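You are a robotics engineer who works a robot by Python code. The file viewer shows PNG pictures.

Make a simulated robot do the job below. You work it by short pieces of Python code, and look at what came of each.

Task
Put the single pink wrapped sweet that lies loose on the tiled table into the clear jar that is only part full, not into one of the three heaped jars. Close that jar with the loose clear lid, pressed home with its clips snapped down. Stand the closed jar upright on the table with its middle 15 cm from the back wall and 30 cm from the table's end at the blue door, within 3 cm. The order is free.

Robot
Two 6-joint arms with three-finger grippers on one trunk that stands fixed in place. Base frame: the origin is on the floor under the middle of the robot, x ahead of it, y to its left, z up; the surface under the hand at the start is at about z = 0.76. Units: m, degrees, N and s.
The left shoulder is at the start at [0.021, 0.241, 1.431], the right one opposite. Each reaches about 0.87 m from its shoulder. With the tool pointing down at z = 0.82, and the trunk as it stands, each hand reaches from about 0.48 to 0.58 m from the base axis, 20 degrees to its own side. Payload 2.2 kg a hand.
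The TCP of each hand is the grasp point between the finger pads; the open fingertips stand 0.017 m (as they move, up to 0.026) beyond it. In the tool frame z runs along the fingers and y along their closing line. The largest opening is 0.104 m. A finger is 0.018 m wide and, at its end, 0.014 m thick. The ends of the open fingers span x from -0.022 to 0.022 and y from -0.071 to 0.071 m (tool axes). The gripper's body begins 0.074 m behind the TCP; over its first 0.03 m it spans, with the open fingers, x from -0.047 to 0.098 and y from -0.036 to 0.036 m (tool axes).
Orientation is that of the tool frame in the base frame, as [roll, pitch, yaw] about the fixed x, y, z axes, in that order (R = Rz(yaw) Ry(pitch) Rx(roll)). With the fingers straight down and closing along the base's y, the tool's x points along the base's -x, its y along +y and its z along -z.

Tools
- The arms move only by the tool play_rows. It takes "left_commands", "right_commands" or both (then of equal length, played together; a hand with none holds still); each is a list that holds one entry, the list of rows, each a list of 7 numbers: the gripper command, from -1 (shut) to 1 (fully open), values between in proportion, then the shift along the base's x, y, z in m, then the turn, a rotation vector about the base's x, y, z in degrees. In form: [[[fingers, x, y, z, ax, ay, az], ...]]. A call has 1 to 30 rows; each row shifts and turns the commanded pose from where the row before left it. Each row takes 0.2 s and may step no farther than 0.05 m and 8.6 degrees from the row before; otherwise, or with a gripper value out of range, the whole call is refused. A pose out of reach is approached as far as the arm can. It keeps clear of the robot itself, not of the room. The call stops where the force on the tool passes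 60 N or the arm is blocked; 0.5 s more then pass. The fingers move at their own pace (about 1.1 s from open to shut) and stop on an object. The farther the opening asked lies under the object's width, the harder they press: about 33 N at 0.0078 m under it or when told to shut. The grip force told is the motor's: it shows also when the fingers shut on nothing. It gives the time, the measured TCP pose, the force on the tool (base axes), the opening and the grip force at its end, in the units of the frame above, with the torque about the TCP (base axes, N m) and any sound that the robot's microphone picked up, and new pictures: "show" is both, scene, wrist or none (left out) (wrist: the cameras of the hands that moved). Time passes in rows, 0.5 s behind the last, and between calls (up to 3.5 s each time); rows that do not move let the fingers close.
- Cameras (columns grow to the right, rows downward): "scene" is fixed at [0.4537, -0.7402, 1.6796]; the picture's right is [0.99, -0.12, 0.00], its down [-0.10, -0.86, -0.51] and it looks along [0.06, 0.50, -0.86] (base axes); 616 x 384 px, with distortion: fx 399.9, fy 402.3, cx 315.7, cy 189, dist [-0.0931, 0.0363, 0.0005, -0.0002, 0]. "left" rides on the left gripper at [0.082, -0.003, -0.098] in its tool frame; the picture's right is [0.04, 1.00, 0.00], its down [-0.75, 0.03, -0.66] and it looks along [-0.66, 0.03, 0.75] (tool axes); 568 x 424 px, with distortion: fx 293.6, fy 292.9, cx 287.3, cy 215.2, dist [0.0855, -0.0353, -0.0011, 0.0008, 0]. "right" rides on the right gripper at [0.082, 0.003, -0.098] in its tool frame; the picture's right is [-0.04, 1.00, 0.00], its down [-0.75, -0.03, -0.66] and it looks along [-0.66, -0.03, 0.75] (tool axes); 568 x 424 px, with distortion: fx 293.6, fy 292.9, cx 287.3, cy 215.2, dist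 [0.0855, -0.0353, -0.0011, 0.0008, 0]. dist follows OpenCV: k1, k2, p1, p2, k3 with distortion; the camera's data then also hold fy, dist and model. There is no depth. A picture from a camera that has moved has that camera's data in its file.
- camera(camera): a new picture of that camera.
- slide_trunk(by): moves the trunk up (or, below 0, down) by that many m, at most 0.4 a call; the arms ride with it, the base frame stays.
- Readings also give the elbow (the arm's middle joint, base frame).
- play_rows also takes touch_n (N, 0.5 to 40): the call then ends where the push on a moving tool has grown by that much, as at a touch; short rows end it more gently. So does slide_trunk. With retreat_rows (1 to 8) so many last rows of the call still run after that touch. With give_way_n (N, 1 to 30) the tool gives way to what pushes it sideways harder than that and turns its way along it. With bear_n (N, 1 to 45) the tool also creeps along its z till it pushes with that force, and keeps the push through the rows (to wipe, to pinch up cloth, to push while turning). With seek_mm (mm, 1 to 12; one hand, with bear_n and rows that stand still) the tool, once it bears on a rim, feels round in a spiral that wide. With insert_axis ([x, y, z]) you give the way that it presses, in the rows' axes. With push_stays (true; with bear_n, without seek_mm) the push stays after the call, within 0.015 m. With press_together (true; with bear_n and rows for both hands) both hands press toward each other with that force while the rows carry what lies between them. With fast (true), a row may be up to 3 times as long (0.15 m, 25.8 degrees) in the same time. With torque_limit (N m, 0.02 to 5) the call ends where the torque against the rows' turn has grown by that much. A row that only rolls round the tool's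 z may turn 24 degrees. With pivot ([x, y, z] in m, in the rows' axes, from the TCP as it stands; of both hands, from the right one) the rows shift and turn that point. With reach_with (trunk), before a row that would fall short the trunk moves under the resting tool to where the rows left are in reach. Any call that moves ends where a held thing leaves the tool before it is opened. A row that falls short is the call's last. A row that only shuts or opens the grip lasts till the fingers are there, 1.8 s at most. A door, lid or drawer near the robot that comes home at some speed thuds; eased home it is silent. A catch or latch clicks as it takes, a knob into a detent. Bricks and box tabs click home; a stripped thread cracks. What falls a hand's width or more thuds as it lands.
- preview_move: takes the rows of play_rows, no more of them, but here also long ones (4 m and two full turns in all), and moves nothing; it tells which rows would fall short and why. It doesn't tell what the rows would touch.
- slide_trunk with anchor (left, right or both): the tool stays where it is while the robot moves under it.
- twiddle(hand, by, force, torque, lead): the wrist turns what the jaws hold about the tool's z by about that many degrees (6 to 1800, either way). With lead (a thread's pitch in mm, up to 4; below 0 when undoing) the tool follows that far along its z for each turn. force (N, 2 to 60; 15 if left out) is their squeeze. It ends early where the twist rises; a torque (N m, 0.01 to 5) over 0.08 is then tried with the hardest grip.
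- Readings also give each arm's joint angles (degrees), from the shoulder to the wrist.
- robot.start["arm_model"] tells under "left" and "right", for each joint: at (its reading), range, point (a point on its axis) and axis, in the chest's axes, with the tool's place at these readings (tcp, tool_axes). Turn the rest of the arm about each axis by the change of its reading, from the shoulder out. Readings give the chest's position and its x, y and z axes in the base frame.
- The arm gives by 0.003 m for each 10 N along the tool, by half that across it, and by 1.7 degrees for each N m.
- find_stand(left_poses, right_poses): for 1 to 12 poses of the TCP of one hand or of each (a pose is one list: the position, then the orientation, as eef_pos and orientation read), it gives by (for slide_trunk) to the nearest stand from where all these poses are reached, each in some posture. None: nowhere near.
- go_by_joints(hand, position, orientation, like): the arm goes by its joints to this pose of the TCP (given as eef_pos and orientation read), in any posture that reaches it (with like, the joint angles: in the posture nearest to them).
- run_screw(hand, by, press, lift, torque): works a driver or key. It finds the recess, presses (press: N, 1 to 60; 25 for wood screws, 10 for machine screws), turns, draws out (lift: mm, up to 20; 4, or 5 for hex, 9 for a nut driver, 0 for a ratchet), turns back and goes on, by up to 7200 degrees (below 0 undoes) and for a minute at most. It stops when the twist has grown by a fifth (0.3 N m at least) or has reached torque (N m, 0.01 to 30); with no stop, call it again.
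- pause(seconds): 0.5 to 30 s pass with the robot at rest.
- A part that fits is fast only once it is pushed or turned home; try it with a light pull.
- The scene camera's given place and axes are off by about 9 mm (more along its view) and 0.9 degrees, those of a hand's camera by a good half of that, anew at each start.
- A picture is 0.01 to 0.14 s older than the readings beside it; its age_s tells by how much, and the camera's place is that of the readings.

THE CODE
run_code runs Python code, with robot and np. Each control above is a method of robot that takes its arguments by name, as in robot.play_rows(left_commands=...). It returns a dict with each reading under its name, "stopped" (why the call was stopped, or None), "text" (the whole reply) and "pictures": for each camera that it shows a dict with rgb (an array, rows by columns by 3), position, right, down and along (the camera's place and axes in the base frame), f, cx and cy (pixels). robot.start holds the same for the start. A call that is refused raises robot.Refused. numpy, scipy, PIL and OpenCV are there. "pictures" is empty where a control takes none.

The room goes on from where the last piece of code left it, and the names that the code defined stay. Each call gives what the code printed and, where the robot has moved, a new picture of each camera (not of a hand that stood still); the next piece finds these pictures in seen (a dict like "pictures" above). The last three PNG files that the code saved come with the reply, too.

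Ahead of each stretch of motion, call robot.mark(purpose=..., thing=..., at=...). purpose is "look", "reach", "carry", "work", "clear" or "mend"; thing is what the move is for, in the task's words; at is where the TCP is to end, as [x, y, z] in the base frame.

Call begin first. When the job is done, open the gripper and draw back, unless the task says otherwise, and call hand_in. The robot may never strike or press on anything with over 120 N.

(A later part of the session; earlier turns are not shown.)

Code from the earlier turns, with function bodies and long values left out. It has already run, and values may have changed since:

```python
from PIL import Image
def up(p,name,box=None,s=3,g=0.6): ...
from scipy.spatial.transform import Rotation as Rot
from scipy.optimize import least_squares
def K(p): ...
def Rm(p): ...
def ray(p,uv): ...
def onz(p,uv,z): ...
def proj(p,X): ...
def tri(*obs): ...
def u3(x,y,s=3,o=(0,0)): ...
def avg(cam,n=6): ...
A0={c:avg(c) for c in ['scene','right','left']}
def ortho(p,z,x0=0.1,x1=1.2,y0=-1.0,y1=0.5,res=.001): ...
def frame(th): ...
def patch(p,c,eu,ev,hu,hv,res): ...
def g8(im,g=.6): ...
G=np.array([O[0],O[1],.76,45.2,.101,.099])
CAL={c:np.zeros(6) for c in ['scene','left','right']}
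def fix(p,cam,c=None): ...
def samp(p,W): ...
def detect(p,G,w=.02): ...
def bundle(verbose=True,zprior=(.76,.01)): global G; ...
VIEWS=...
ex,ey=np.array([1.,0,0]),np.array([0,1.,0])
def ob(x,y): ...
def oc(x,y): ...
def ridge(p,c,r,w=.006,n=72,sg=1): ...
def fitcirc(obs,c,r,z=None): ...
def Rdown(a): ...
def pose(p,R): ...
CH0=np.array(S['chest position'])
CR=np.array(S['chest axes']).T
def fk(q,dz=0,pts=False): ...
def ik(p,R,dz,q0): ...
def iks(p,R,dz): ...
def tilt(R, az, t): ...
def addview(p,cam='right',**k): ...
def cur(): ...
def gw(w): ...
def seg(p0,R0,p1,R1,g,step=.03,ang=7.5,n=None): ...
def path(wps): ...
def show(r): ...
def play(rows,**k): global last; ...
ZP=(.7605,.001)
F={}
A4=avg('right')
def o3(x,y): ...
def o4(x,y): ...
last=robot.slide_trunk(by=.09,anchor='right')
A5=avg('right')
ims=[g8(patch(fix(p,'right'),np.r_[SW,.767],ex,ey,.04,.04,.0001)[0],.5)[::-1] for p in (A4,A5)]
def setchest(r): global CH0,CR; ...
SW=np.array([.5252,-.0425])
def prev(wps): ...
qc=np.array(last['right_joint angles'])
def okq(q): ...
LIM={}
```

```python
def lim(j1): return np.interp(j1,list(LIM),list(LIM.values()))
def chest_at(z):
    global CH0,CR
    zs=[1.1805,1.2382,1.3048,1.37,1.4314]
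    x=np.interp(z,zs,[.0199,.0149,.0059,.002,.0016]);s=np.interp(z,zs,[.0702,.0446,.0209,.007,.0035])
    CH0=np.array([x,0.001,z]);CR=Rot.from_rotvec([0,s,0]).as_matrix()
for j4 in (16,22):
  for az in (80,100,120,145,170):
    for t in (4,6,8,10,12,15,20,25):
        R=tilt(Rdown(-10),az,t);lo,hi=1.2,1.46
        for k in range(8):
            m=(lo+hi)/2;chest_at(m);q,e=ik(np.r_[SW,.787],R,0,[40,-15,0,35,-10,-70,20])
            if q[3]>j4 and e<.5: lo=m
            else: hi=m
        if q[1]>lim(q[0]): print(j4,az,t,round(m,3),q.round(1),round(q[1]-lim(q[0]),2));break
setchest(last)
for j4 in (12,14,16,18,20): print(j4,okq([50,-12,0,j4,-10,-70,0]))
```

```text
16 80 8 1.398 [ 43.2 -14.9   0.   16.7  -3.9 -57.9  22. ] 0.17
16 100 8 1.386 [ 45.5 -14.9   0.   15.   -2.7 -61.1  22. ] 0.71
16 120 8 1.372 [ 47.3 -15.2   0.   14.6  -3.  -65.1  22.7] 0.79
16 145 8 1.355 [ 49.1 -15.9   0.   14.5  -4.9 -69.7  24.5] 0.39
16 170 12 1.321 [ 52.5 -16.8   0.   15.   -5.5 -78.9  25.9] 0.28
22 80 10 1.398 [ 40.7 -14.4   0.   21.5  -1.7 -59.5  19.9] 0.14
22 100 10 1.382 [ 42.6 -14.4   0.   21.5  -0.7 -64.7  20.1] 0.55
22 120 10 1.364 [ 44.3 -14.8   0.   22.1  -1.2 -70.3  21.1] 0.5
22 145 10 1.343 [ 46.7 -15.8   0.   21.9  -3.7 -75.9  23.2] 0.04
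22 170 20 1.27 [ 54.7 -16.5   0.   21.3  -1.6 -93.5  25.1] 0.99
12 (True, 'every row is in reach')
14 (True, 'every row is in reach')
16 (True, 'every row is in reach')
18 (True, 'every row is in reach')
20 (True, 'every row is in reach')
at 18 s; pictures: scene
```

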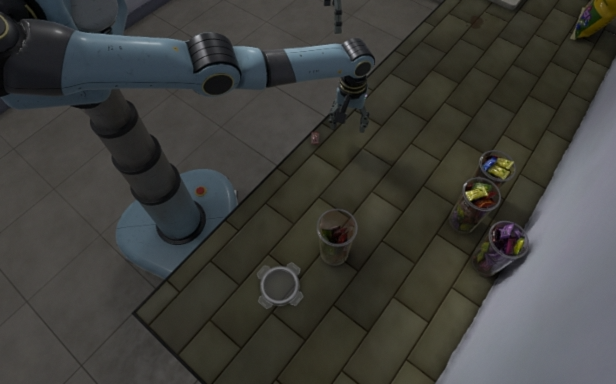

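```python
RS=tilt(Rdown(80),80,8);d80=frame(80)[0]
PG=np.r_[SW,0]-.0032*d80;PG[2]=.7895
for z in (1.39,1.395,1.40,1.405):
    chest_at(z);q,e=ik(PG,RS,0,[40,-15,0,35,-10,-70,-60]);print(z,q.round(1),round(e,2),q[1]-lim(q[0]))
robot.mark(purpose='mend',thing='pink wrapped sweet',at=[float(v) for v in PG])
last=robot.slide_trunk(by=.095);print(last['text']);setchest(last)
PP=PG-.045*d80+[0,0,.012]
W=[([.55,-.125,.87],RS,gw(.048),.025),(PP,RS,gw(.048),.02)]
print(prev(W+[(PG,RS,gw(.048),.008)]))
```

```text
1.39 [ 37.9 -15.1   0.   28.9  -4.8 -64.9 -69. ] 0.0 -1.3164131048140923
1.395 [ 39.3 -14.9   0.   25.3  -4.5 -62.7 -68.8] 0.0 -0.7230788429746617
1.4 [ 41.4 -14.7   0.   20.4  -4.  -59.8 -68.5] 0.0 -0.031822862717762135
1.405 [ 45.9 -14.5   0.   10.5  -3.1 -54.2 -68. ] 0.5 1.1665638992455207
clock: 19.9
left_eef_pos: [0.616, 0.2419, 1.0532]
left_orientation: [179.9, -0.1, 179.8]
left_ft_force: [0.2, 0.1, -0.4]
left_ft_torque: [-0.01, 0.0, 0.01]
left_grip_width: 0.1042
left_gripper_force: 0.1
left_joint angles: [50.1, 0.1, 0.0, 57.3, 0.0, -107.1, -0.1]
left_elbow: [0.3035, 0.2429, 1.202]
right_eef_pos: [0.6152, -0.062, 0.948]
right_orientation: [-179.9, 0.1, -114.3]
right_ft_force: [0.0, -0.9, -0.2]
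right_ft_torque: [0.03, 0.01, 0.02]
right_grip_width: 0.0619
right_gripper_force: 0.0
right_joint angles: [62.4, -15.7, 0.0, 11.7, -7.6, -74.6, -49.7]
right_elbow: [0.3285, -0.1456, 1.2714]
trunk travel left (down, up): [-0.592, 0.15]
chest position: [0.003, -0.0005, 1.399]
chest axes: [[1.0, 0.0, -0.0058], [0.0, 1.0, 0.0], [0.0058, 0.0, 1.0]]
right hand would fall short: row 12, 13, 14, 15, 16 (row 12: the arm would meet the robot's body; short by 0.005 m and 0.0 degrees; no clear posture reaches the last pose from here; with reach_with the robot looks for a place from which the rows are in reach)
at 20 s; pictures: scene, right, left
```

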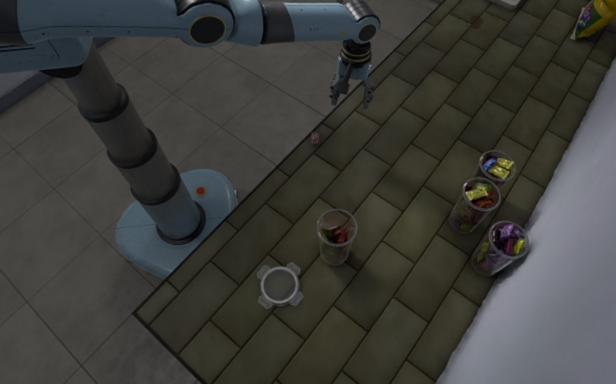

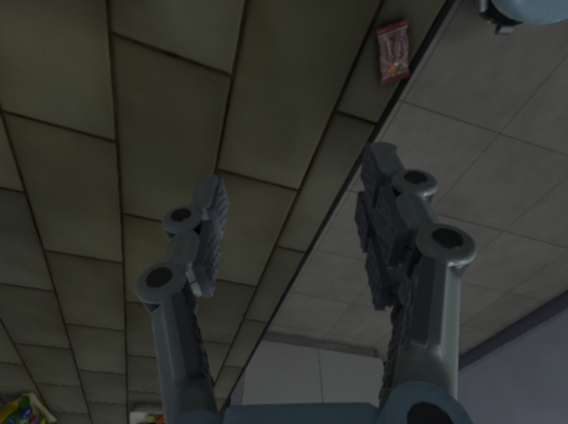

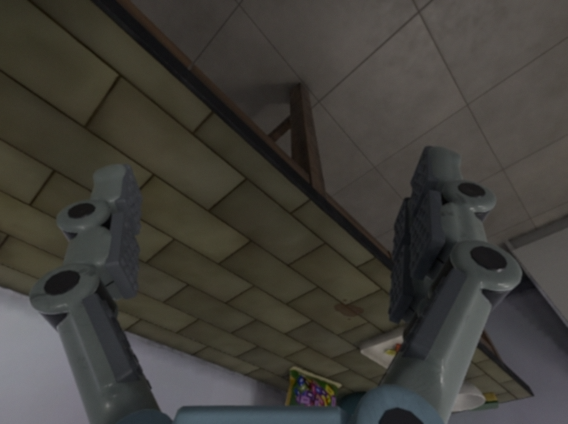

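```python
def tippose(R,xy,w=.024,clear=.0005,L=.0255):
    M=R.as_matrix()
    C=np.array([[x,s*y,L] for s,xs in ((1,(-.022,.022)),(-1,(-.009,.009))) for x in xs for y in (w/2,w/2+.008)])
    z=.7605+clear-(C@M.T)[:,2].min()
    return np.r_[np.array(xy)-(M@[0,0,L-.004])[:2],z]
for az,t in [(80,8),(80,10),(80,12),(80,14),(90,8),(90,9),(90,10),(90,12),(100,8),(100,10)]:
    R=tilt(Rdown(80),az,t);p=tippose(R,SW);q,e=ik(p,R,0,[40,-15,0,35,-10,-70,-60])
    pp=p-.045*d80+[0,0,.003]
    w=[([.55,-.135,.85],R,0,.025),(pp,R,0,.02),(p,R,0,.008)]
    print(az,t,p,q.round(1),round(e,1),len(path(w)),prev(w)[:170])
```

```text
80 8 [ 0.5247 -0.0454  0.7893] [ 40.5 -14.9   0.   22.1  -4.4 -60.7 -68.5] 0.0 17 right hand would fall short: row 15, 16, 17 (row 15: the arm would meet the robot's body; short by 0.007 m and 0.0 degrees; no clear posture reaches the last pose from he
80 10 [ 0.5246 -0.0462  0.7899] [ 38.5 -14.4   0.   26.1  -2.  -61.9 -70.4] 0.0 16 right hand would fall short: row 15, 16 (row 15: the arm would meet the robot's body; short by 0.006 m and 0.0 degrees; no clear posture reaches the last pose from here; 
80 12 [ 0.5244 -0.0469  0.7905] [ 37.  -13.8   0.   28.9   0.5 -62.6 -72.3] 0.0 16 every row is in reach
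80 14 [ 0.5243 -0.0476  0.7911] [ 35.8 -13.1   0.   31.1   3.  -63.1 -74. ] 0.0 16 every row is in reach
90 8 [ 0.5252 -0.0455  0.789 ] [ 46.5 -14.6   0.   10.5  -2.6 -56.1 -68.1] 0.7 17 every row is in reach
90 9 [ 0.5252 -0.0459  0.7892] [ 46.6 -14.2   0.   10.5  -1.1 -56.  -69.2] 0.1 17 every row is in reach
90 10 [ 0.5252 -0.0462  0.7895] [ 44.1 -14.    0.   15.6  -0.2 -58.5 -70.3] 0.0 16 every row is in reach
90 12 [ 0.5252 -0.047   0.79  ] [ 42.2 -13.3   0.   19.3   2.3 -60.1 -72.3] 0.0 16 every row is in reach
100 8 [ 0.5257 -0.0454  0.7886] [ 46.7 -14.5   0.   10.5  -2.3 -57.  -68.2] 4.3 17 right hand would fall short: row 17 (row 17: the arm is stretched; short by 0.008 m and 0.0 degrees; no clear posture reaches the last pose from here; with reach_with the
100 10 [ 0.5258 -0.0462  0.789 ] [ 46.8 -13.8   0.   10.5   0.6 -57.1 -70.2] 4.0 16 right hand would fall short: row 16 (row 16: the arm is stretched; short by 0.006 m and 0.0 degrees; no clear posture reaches the last pose from here; with reach_with the
at 20 s; pictures: scene
```

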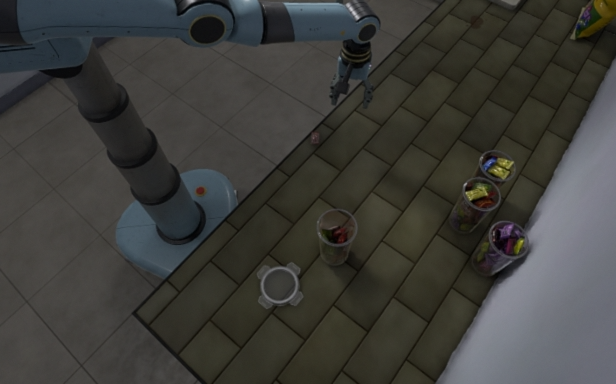

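```python
A6=avg('right',3);addview(A6,zprior=ZP,verbose=False)
RS=tilt(Rdown(80),89,9.5);PG=tippose(RS,SW);PP=PG-.045*d80+[0,0,.005]
W=[([.55,-.135,.85],RS,gw(.048),.025),(PP,RS,gw(.048),.018)]
t=prev(W+[(PG,RS,gw(.048),.008)]);print(t)
if 'short' not in t:
    play(path(W));print(last['chest position'],PP,PG)
    A7=avg('right',4);addview(A7,zprior=ZP)
    ims=[g8(patch(fix(p,'right'),np.r_[SW,.767],ex,ey,.04,.04,.0001)[0],.5)[::-1] for p in (A5,A7)]
    Image.fromarray(np.hstack(ims)).save('a.png')
```

```text
every row is in reach
clock: 22.6
right_eef_pos: [0.5157, -0.0895, 0.7954]
right_orientation: [178.4, 9.4, -100.1]
right_ft_force: [0.4, -0.5, 0.2]
right_ft_torque: [-0.02, 0.04, 0.01]
right_grip_width: 0.0481
right_gripper_force: 0.0
right_joint angles: [32.7, -11.0, 0.0, 38.8, 0.2, -70.5, -74.1]
right joints allow a turn about the tool's z of: [240.0, -90.0] | stopped: None 

[0.0028, -0.0004, 1.3987] [ 0.5173 -0.0904  0.7944] [ 0.5251 -0.046   0.7894]
G [ 0.6535 -0.2293  0.7617 44.8563  0.1001  0.0984] sd [0.0007 0.001  0.0009 0.1227 0.0001 0.0001]
{'scene': array([-0.0111, -0.0021,  0.0061, -0.0063,  0.0042,  0.0037]), 'left': array([ 0.0034,  0.0012,  0.005 , -0.0044,  0.0048,  0.0063]), 'right': array([-0.0032, -0.0045, -0.0016,  0.0016,  0.0037,  0.0102])}
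sd right [0.0007 0.0009 0.0009 0.0007 0.0015 0.0017]
[(215, 0.11), (107, 0.13), (61, 0.1), (64, 0.12), (37, 0.13), (35, 0.21), (35, 0.14), (62, 0.17), (7, 0.12)]
at 23 s; pictures: scene, right, a.png
```

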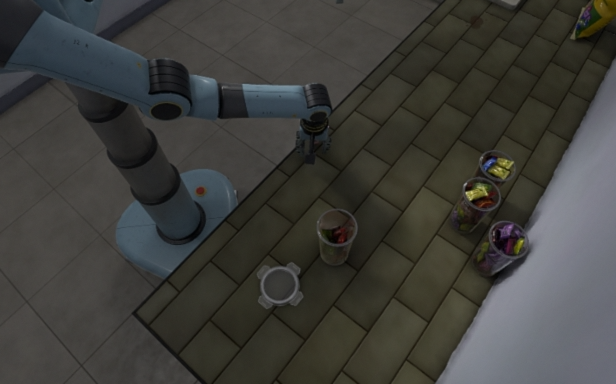

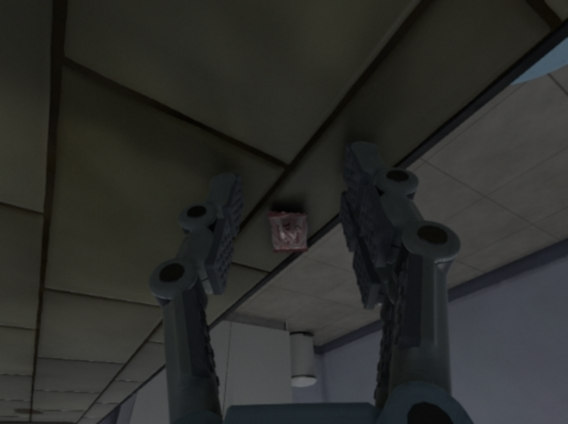

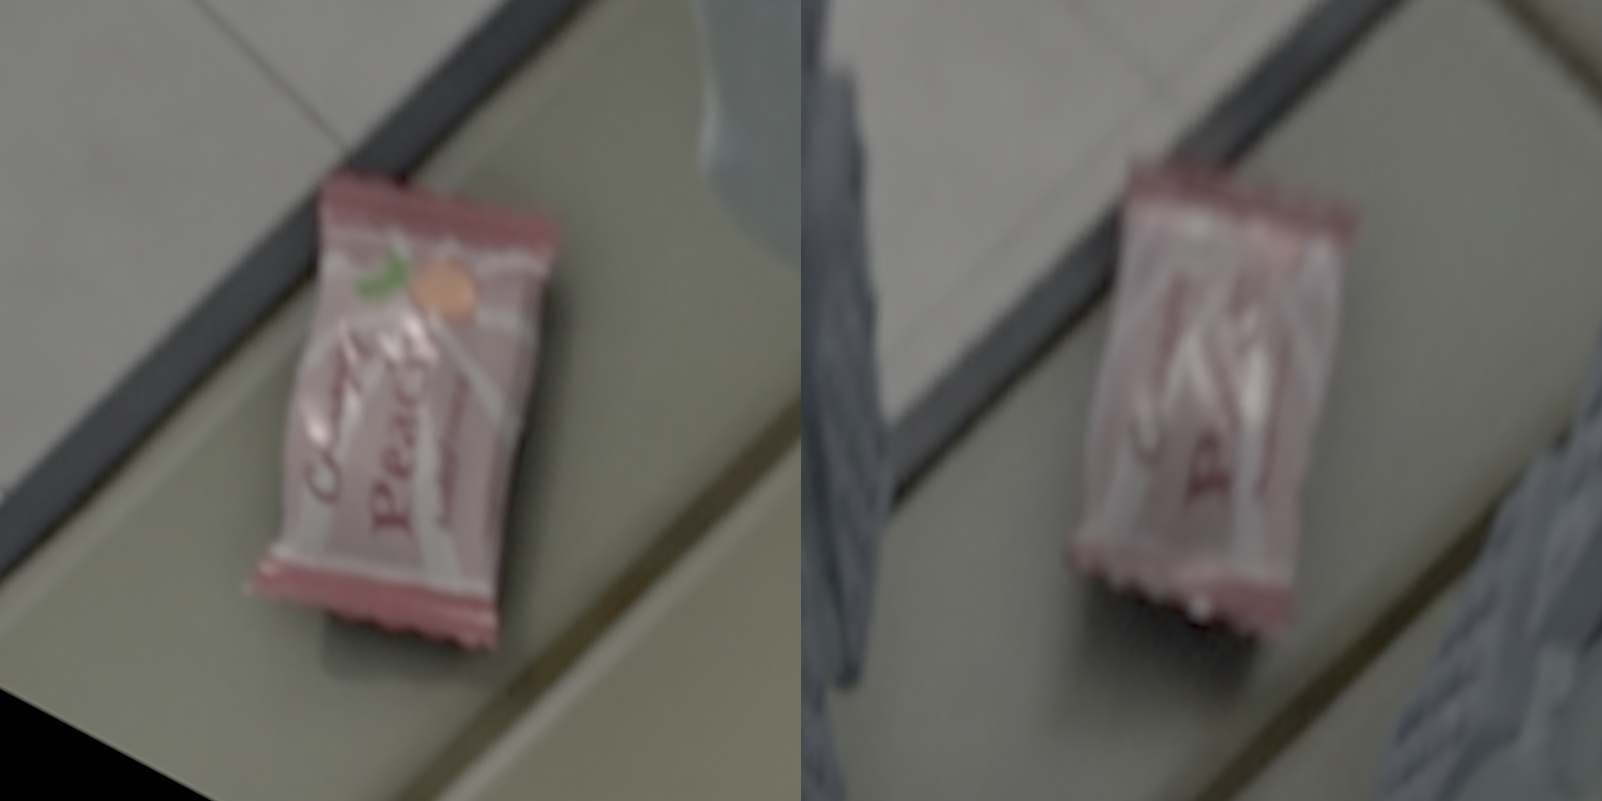

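```python
SW=np.array([.5258,-.0418]);PG=tippose(RS,SW)
rows=path([(PG+[0,0,.002],RS,gw(.042),.005),(PG-[0,0,.002],RS,gw(.042),.001)])
print(robot.preview_move(right_commands=[rows])['text'],len(rows))
play(rows,touch_n=2.0)
A8=avg('right',5);up(A8,'a.png',(170,110,420,290),5,.45)
```

```text
every row is in reach 15
clock: 26.3
right_eef_pos: [0.5253, -0.0481, 0.7882]
right_orientation: [179.0, 9.3, -100.3]
right_ft_force: [-0.8, -0.3, 1.4]
right_ft_torque: [-0.05, 0.06, -0.03]
right_grip_width: 0.0418
right_gripper_force: 0.4
right_joint angles: [45.0, -13.9, 0.0, 13.2, -0.8, -56.6, -69.8]
right joints allow a turn about the tool's z of: [0.0, 0.0] | stopped: None
at 26 s; pictures: scene, right, a.png
```

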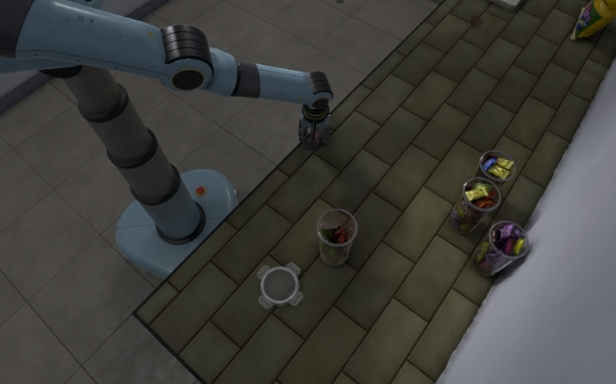

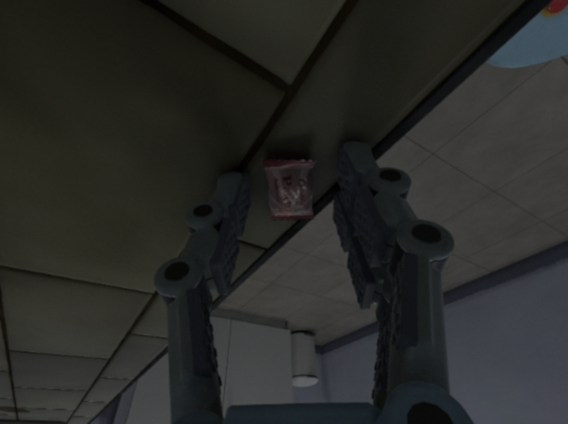

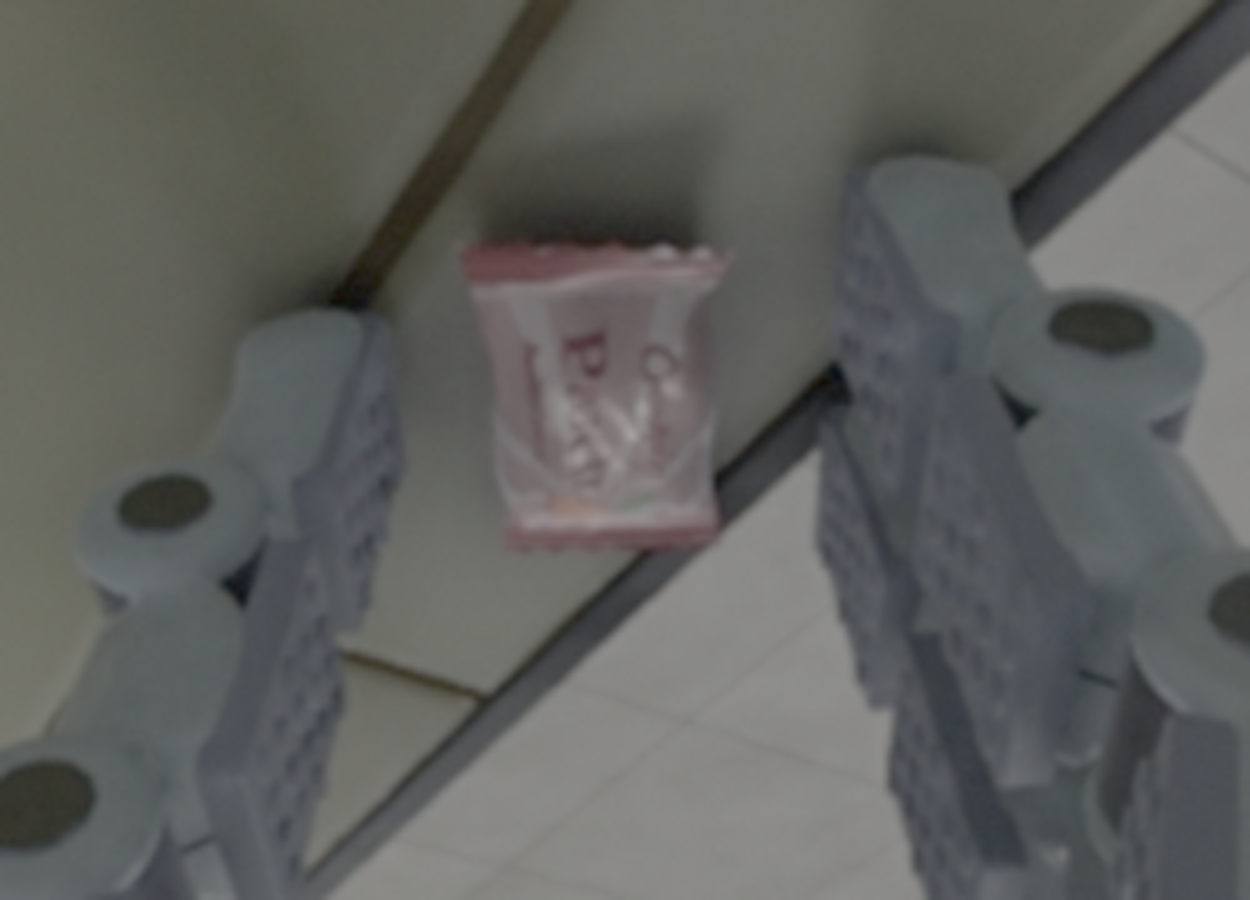

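```python
p,R=cur();a8=fix(A8,'right');X=onz(a8,[(289,159.5),(292,219)],.7672);print(X,R.inv().apply(X-p))
rows=[[gw(.034),.0005,.0032,.0008,0,0,0],[gw(.029),0,0,0,0,0,0]]+[[gw(.0238),0,0,0,0,0,0]]*3
play(rows)
A9=avg('right',5);up(A9,'a.png',(170,110,420,290),5,.45)
```

```text
[[ 0.523  -0.0637  0.7672]
 [ 0.5302 -0.0223  0.7672]] [[ 0.019  -0.0008  0.0182]
 [-0.0225 -0.0006  0.025 ]]
clock: 27.7
right_eef_pos: [0.5244, -0.0457, 0.7895]
right_orientation: [178.9, 9.3, -100.3]
right_ft_force: [0.4, 0.3, -0.1]
right_mean force: [-0.02, -0.07, -0.45]
right_ft_torque: [0.0, 0.05, 0.0]
right_grip_width: 0.0248
right_gripper_force: 1.6
right_joint angles: [46.3, -14.1, 0.0, 10.7, -0.8, -55.5, -69.4]
right joints allow a turn about the tool's z of: [0.0, 0.0] | stopped: None
at 28 s; pictures: scene, right, a.png
```

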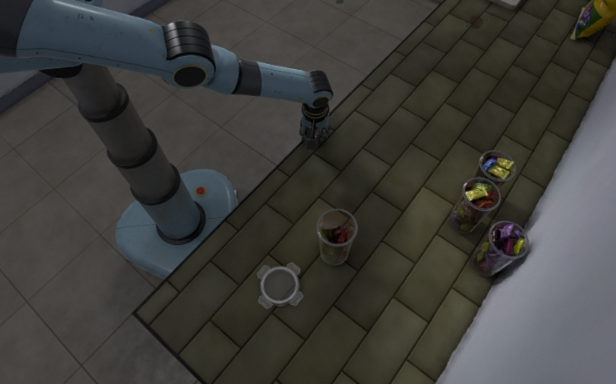

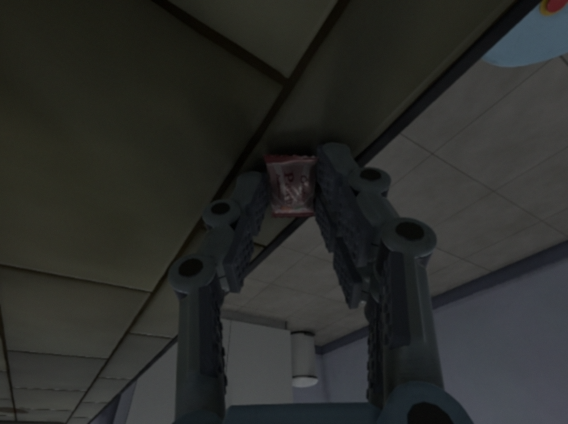

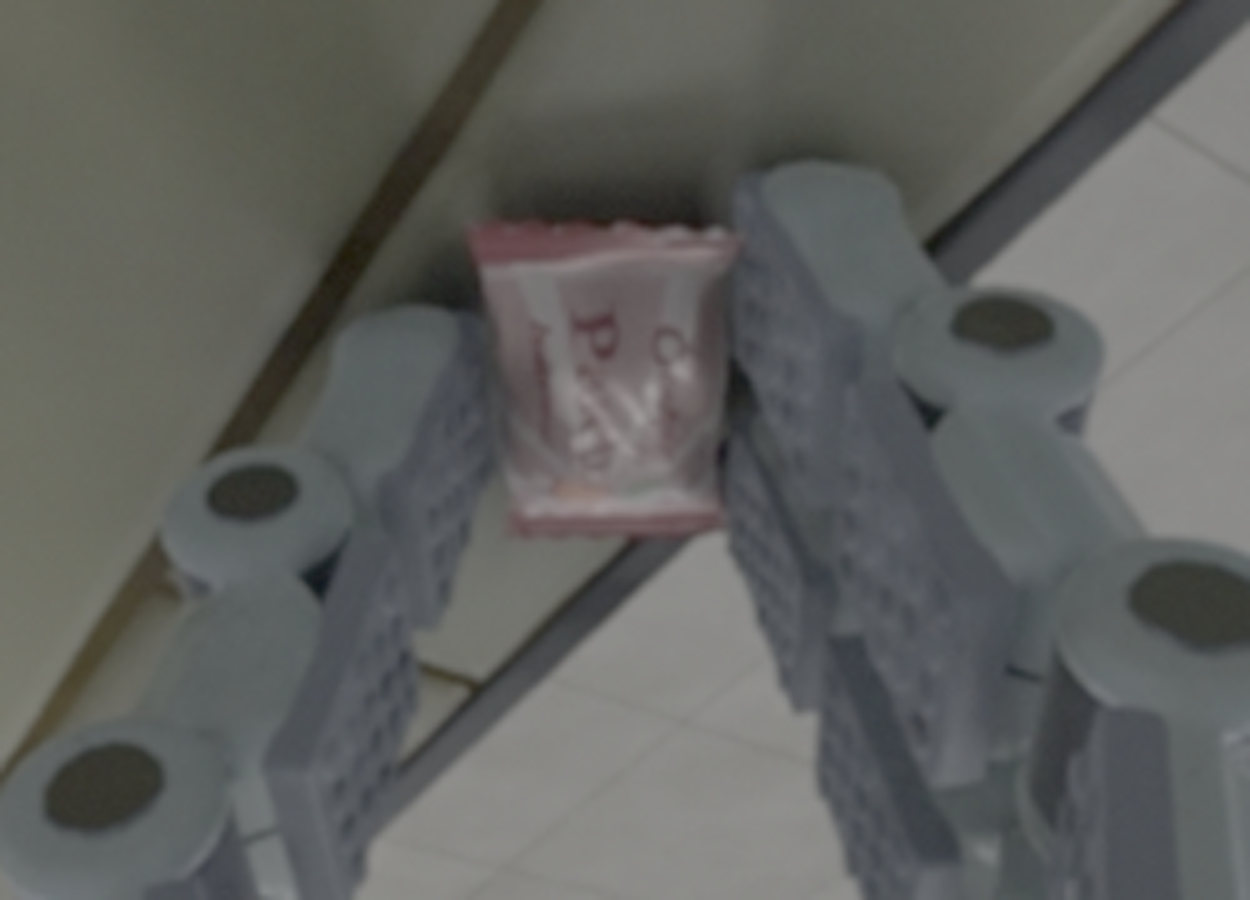

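```python
g=gw(.0238)
robot.mark(purpose='carry',thing='pink wrapped sweet',at=[.534,-.386,.925])
W=[([.5235,-.06,.7897],None,g,.005),([.522,-.16,.7905],None,g,.017),([.524,-.19,.799],None,g,.012)]
t=prev(W);print(t)
if 'short' not in t:
    play(path(W))
    A10=avg('right',5);up(A10,'a.png',(170,110,420,290),5,.45)
```

```text
every row is in reach
clock: 30.7
right_eef_pos: [0.5269, -0.188, 0.7981]
right_orientation: [178.9, 9.3, -100.3]
right_ft_force: [0.0, 0.1, 0.8]
right_ft_torque: [-0.04, 0.0, 0.0]
right_grip_width: 0.0248
right_gripper_force: 1.4
right_joint angles: [32.6, -1.8, 0.0, 41.1, 8.2, -72.9, -81.3]
right joints allow a turn about the tool's z of: [250.0, -90.0] | stopped: None
at 31 s; pictures: scene, right, a.png
```

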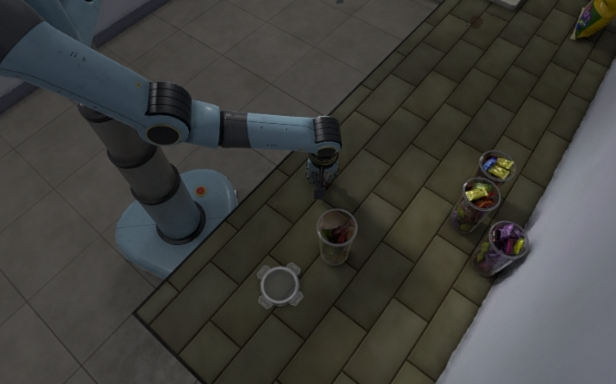

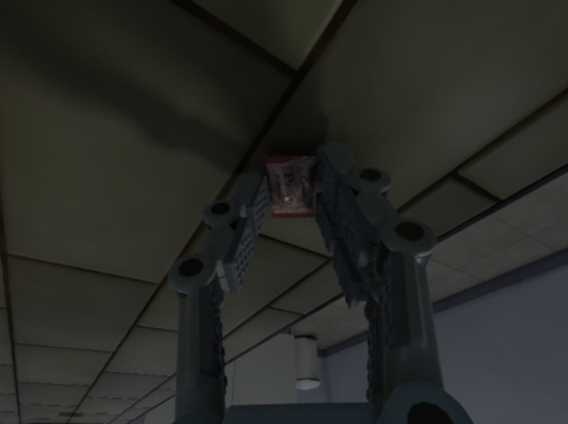

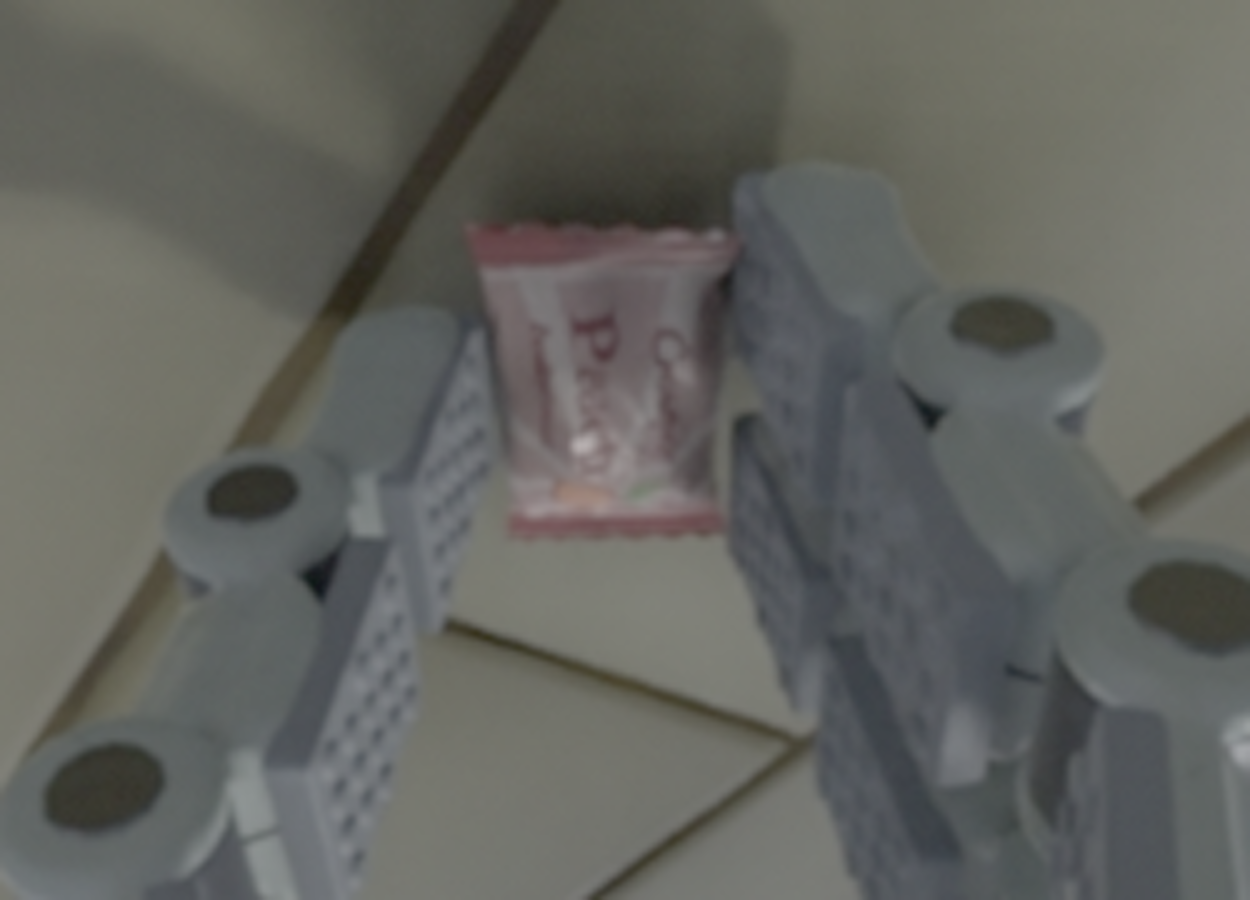

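```python
J=np.array([.533,-.386])
W=[([.528,-.195,.83],tilt(Rdown(72),89,8),g,.016),([.53,-.24,.92],tilt(Rdown(45),89,4),g,.022),([.532,-.30,.965],Rdown(22),g,.02),([*J,.96],Rdown(0),g,.018)]
t=prev(W);print(t)
if 'short' not in t:
    play(path(W))
    A11=avg('right',5);S11=avg('scene',4);up(A11,'a.png',(100,30,480,330),4,.5);up(S11,'b.png',(260,130,400,290),7)
```

```text
every row is in reach
clock: 34.8
right_eef_pos: [0.5343, -0.3866, 0.9592]
right_orientation: [179.5, -0.1, 179.7]
right_ft_force: [-0.1, -0.1, 0.3]
right_ft_torque: [-0.02, -0.01, -0.01]
right_grip_width: 0.0248
right_gripper_force: 1.1
right_joint angles: [32.2, 17.5, 0.0, 68.5, 15.4, -101.3, -6.1]
right joints allow a turn about the tool's z of: [170.0, -160.0] | stopped: None
at 35 s; pictures: scene, right, a.png, b.png
```

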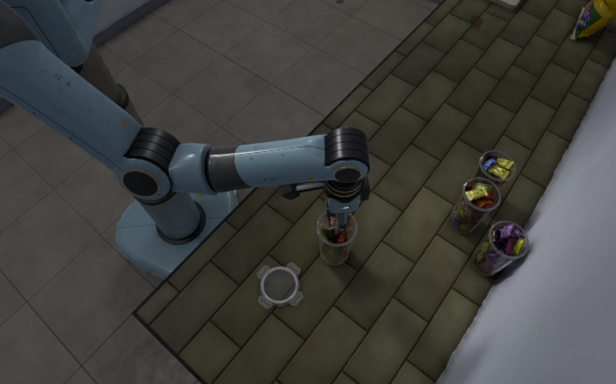

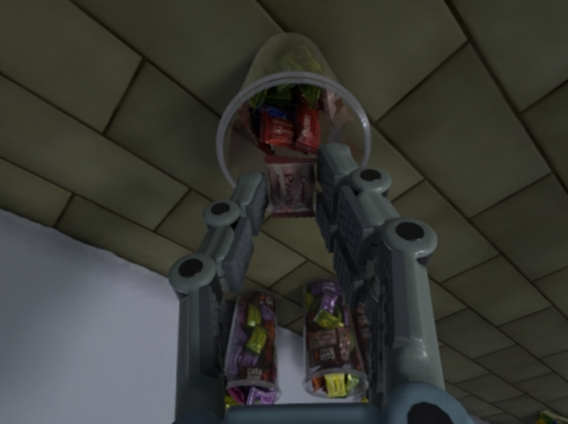

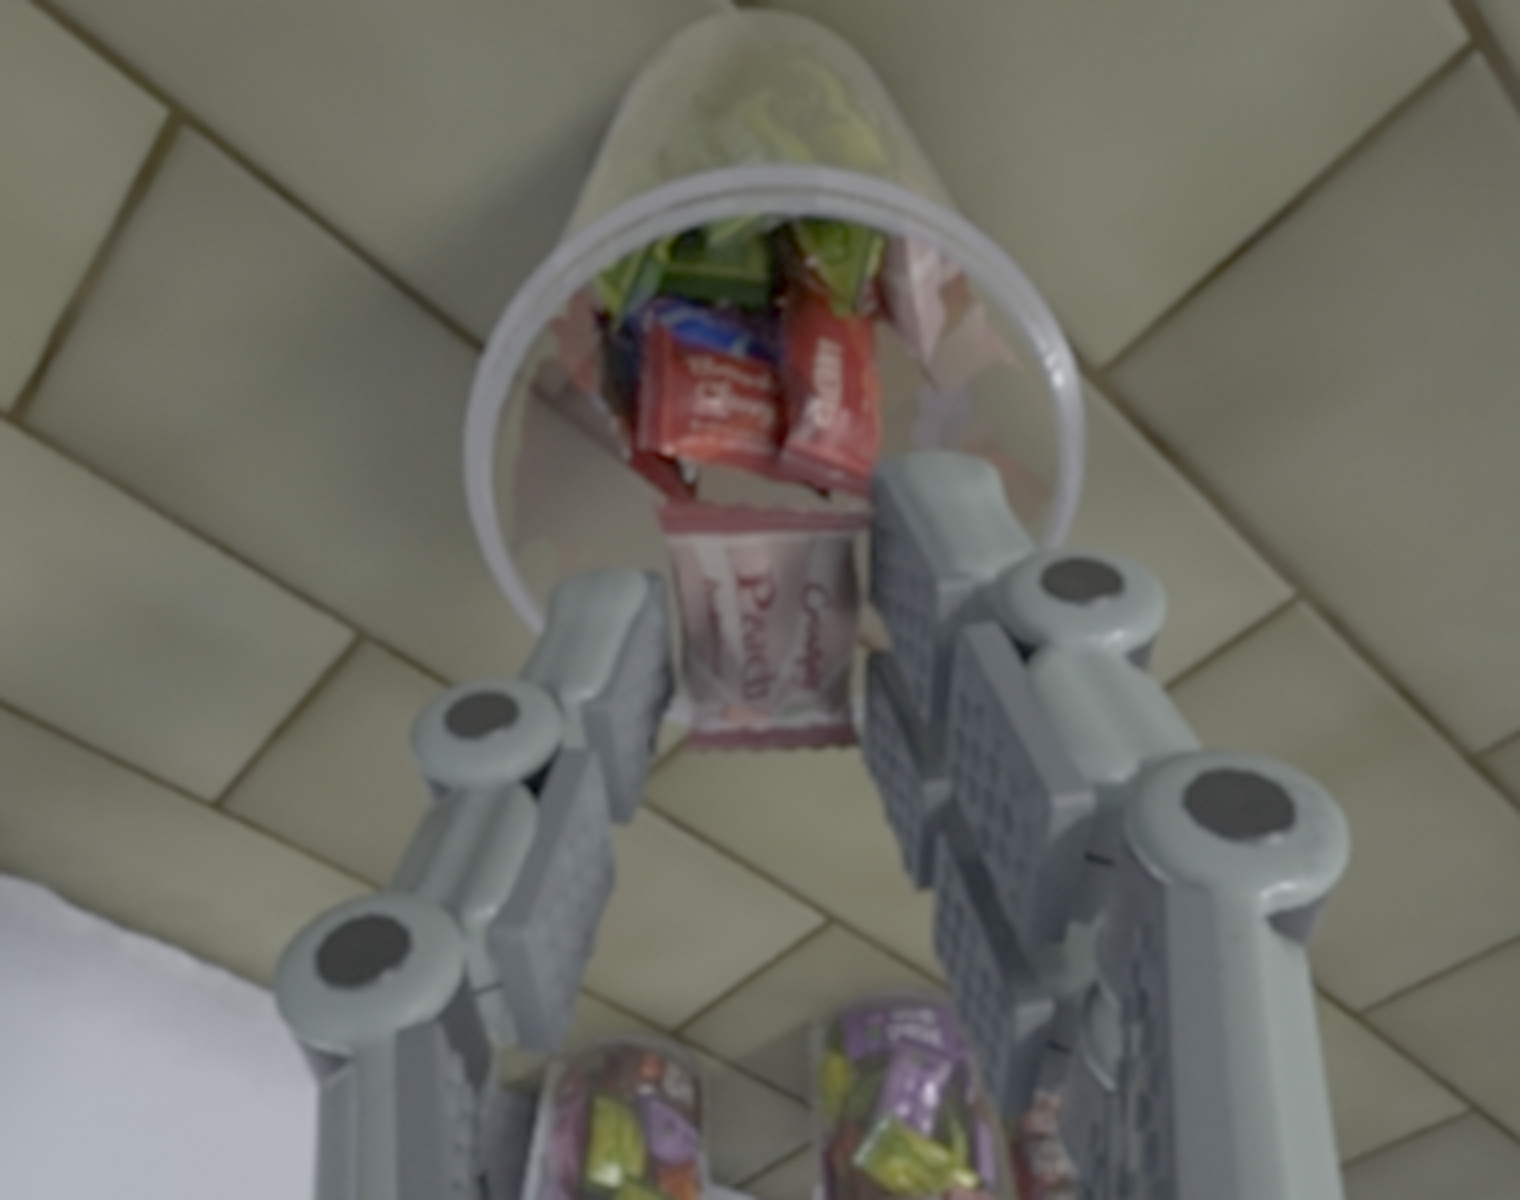

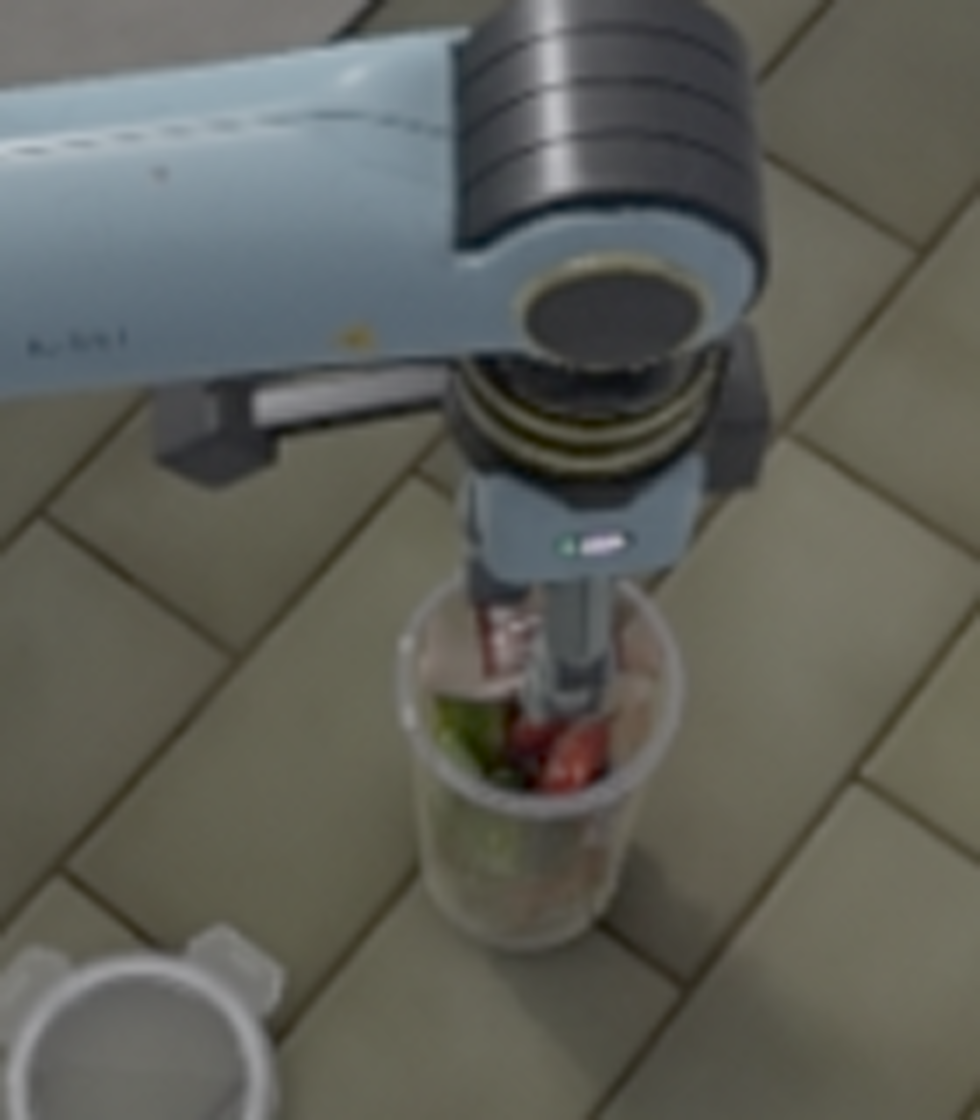

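```python
PV=np.array([.0012]*3+[.003]*3)
def bundle(verbose=True,zprior=ZP):
    global G
    cams=['scene','left','right']
    def res(x,per=False):
        g=x[:6];eu,ev=frame(g[3]);r=[]
        for n,(cam,p,D) in enumerate(VIEWS):
            k=cams.index(cam);q=fix(p,cam,x[6+6*k:12+6*k]+x[24+6*n:30+6*n])
            W=onz(q,D[:,:2],g[2])-g[:3]
            r.append(np.where(D[:,2]==0,W@eu-D[:,3]*g[4],W@ev-D[:,3]*g[5])*1000*np.minimum(D[:,4],.8))
        if per: return r
        r=[np.sign(e)*np.sqrt(np.log1p((e/.3)**2)) for e in r]
        for k in range(3): r.append(x[6+6*k:12+6*k]/((1 if k==0 else .55)*np.array([.005,.005,.008,.009,.009,.009])))
        for n in range(len(VIEWS)): r.append(x[24+6*n:30+6*n]/(PV*(.01 if VIEWS[n][0]=='scene' else 1)))
        r.append([(g[2]-zprior[0])/zprior[1]])
        return np.concatenate(r)
    x0=np.r_[G,*[CAL[c] for c in cams],np.zeros(6*len(VIEWS))]
    s=least_squares(res,x0,x_scale=np.r_[.01,.01,.01,1,.001,.001,[.01]*(len(x0)-6)],max_nfev=25)
    G=s.x[:6]
    for k,c in enumerate(cams): CAL[c]=s.x[6+6*k:12+6*k]
    D=s.x[24:].reshape(-1,6)
    for (cam,p,_),d in zip(VIEWS,D): p['cal']=CAL[cam]+d
    if verbose: print('G',G);print(CAL);print([(len(e),round(float(np.median(abs(e))),2)) for e in res(s.x,True)]);print((D*1000).round(1))
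    return D
def fx(p): return fix(p,None,p['cal'])
addview(A11)
def o11(x,y): return u3(x,y,4,(100,30))
inner=np.array([o11(*v) for v in [(492,460),(500,400),(530,335),(590,275),(670,232),(770,214),(870,226),(950,265),(1010,320),(1050,390),(1061,450),(1050,520),(505,545),(535,600)]])
outer=np.array([o11(*v) for v in [(463,460),(475,375),(510,305),(570,238),(670,183),(770,164),(870,176),(960,218),(1030,282),(1075,365),(1087,440),(1075,520),(480,555),(520,620)]])
sc,rc=fx(A0['scene']),fx(A0['right'])
for n,c,r_ in [('rim',[.535,-.386,.905],.042),('lid',[.397,-.455,.772],.040)]:
    c=np.array(c)
    for it in range(3):
        x,e=fitcirc([(p,ridge(p,c,r_,.007)) for p in (sc,rc)],c,r_);c,r_=x[:3],x[3]
    print(n,x,e);F[n]=x
for p in (fx(A11),fix(A11,'right')):
    for z in (.903,.906,.909): print(z,fitcirc([(p,inner)],np.r_[J,z],.04,z)[0],fitcirc([(p,outer)],np.r_[J,z],.04,z)[0])
print('fill',tri((fx(A11),o11(828,385)),(rc,ob(708,1125)),(sc,oc(872,400))))
```

```text
G [ 0.6545 -0.2272  0.7612 45.1955  0.1     0.0983]
{'scene': array([-0.0076, -0.0031,  0.0081, -0.0065,  0.0016, -0.0015]), 'left': array([ 0.0038, -0.0001,  0.0042, -0.0029,  0.0067,  0.0018]), 'right': array([-0.0033, -0.0034,  0.0004,  0.0013,  0.0063,  0.0053])}
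[(215, 0.11), (107, 0.13), (61, 0.1), (64, 0.11), (37, 0.11), (35, 0.12), (35, 0.11), (62, 0.15), (7, 0.09), (74, 0.15)]
[[-0.  -0.   0.  -0.   0.  -0. ]
 [ 0.9  0.1  0.3  0.4 -1.4 -0.9]
 [ 0.7 -0.   0.3 -1.1  2.4  0.6]
 [ 0.3  0.1  0.4 -1.1  0.5  0.6]
 [ 0.3  1.1 -1.3 -1.1  2.6  0.6]
 [-1.7  0.4  1.   1.5  1.2  1.3]
 [ 0.3  0.  -0.4  2.   2.5  1.1]
 [ 1.1 -1.3  0.8  0.1  1.7 -1.1]
 [-0.4 -1.2 -0.6  0.9 -1.4  1.5]
 [-1.4  0.3 -0.2 -2.2 -3.4 -1.2]]
rim [ 0.533  -0.3848  0.9058  0.0414] 0.21182125953689984
lid [ 0.3962 -0.4534  0.772   0.0399] 0.1908052013090307
0.903 [ 0.5357 -0.3841  0.8986  0.0403] [ 0.5345 -0.3842  0.903   0.0441]
0.906 [ 0.534  -0.3842  0.9071  0.0395] [ 0.5328 -0.3843  0.9061  0.0433]
0.909 [ 0.5322 -0.3842  0.909   0.0387] [ 0.5311 -0.3843  0.909   0.0424]
0.903 [ 0.5351 -0.3821  0.903   0.0402] [ 0.5339 -0.3822  0.9027  0.044 ]
0.906 [ 0.5334 -0.3821  0.906   0.0394] [ 0.5322 -0.3822  0.906   0.0431]
0.909 [ 0.5317 -0.3821  0.909   0.0386] [ 0.5305 -0.3822  0.908   0.0422]
fill (array([ 0.5527, -0.3743,  0.826 ]), [array([-3.1,  0.7]), array([-1.8, -2.7]), array([ 1.3, -3. ])])
at 35 s; pictures: none, as the robot has not moved
```

```python
play(path([([.533,-.386,.917],None,g,.005)]),touch_n=2.5)
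robot.mark(purpose='clear',thing='pink wrapped sweet',at=[.533,-.386,.955])
play([[gw(.031),0,0,0,0,0,0]]*3+[[gw(.031),0,0,.013,0,0,0]]*3)
A12=avg('right',4);up(A12,'a.png',(100,30,480,330),4,.5)
```

```text
clock: 37.1
right_eef_pos: [0.5318, -0.3872, 0.9171]
right_orientation: [179.7, -0.1, 179.8]
right_ft_force: [0.0, -0.1, -0.1]
right_ft_torque: [0.01, 0.0, 0.02]
right_grip_width: 0.0248
right_gripper_force: 1.3
right_joint angles: [31.5, 16.5, 0.0, 62.3, 14.4, -94.6, -7.3]
right joints allow a turn about the tool's z of: [180.0, -160.0] | stopped: None 

clock: 39.1
right_eef_pos: [0.5323, -0.3882, 0.9558]
right_orientation: [179.7, -0.1, 179.8]
right_ft_force: [-0.3, -0.7, -0.4]
right_ft_torque: [0.02, -0.01, 0.0]
right_grip_width: 0.0305
right_gripper_force: 0.1
right_joint angles: [31.9, 17.5, 0.0, 68.1, 15.4, -100.8, -6.3]
right joints allow a turn about the tool's z of: [170.0, -160.0] | stopped: None
at 39 s; pictures: scene, right, a.png
```

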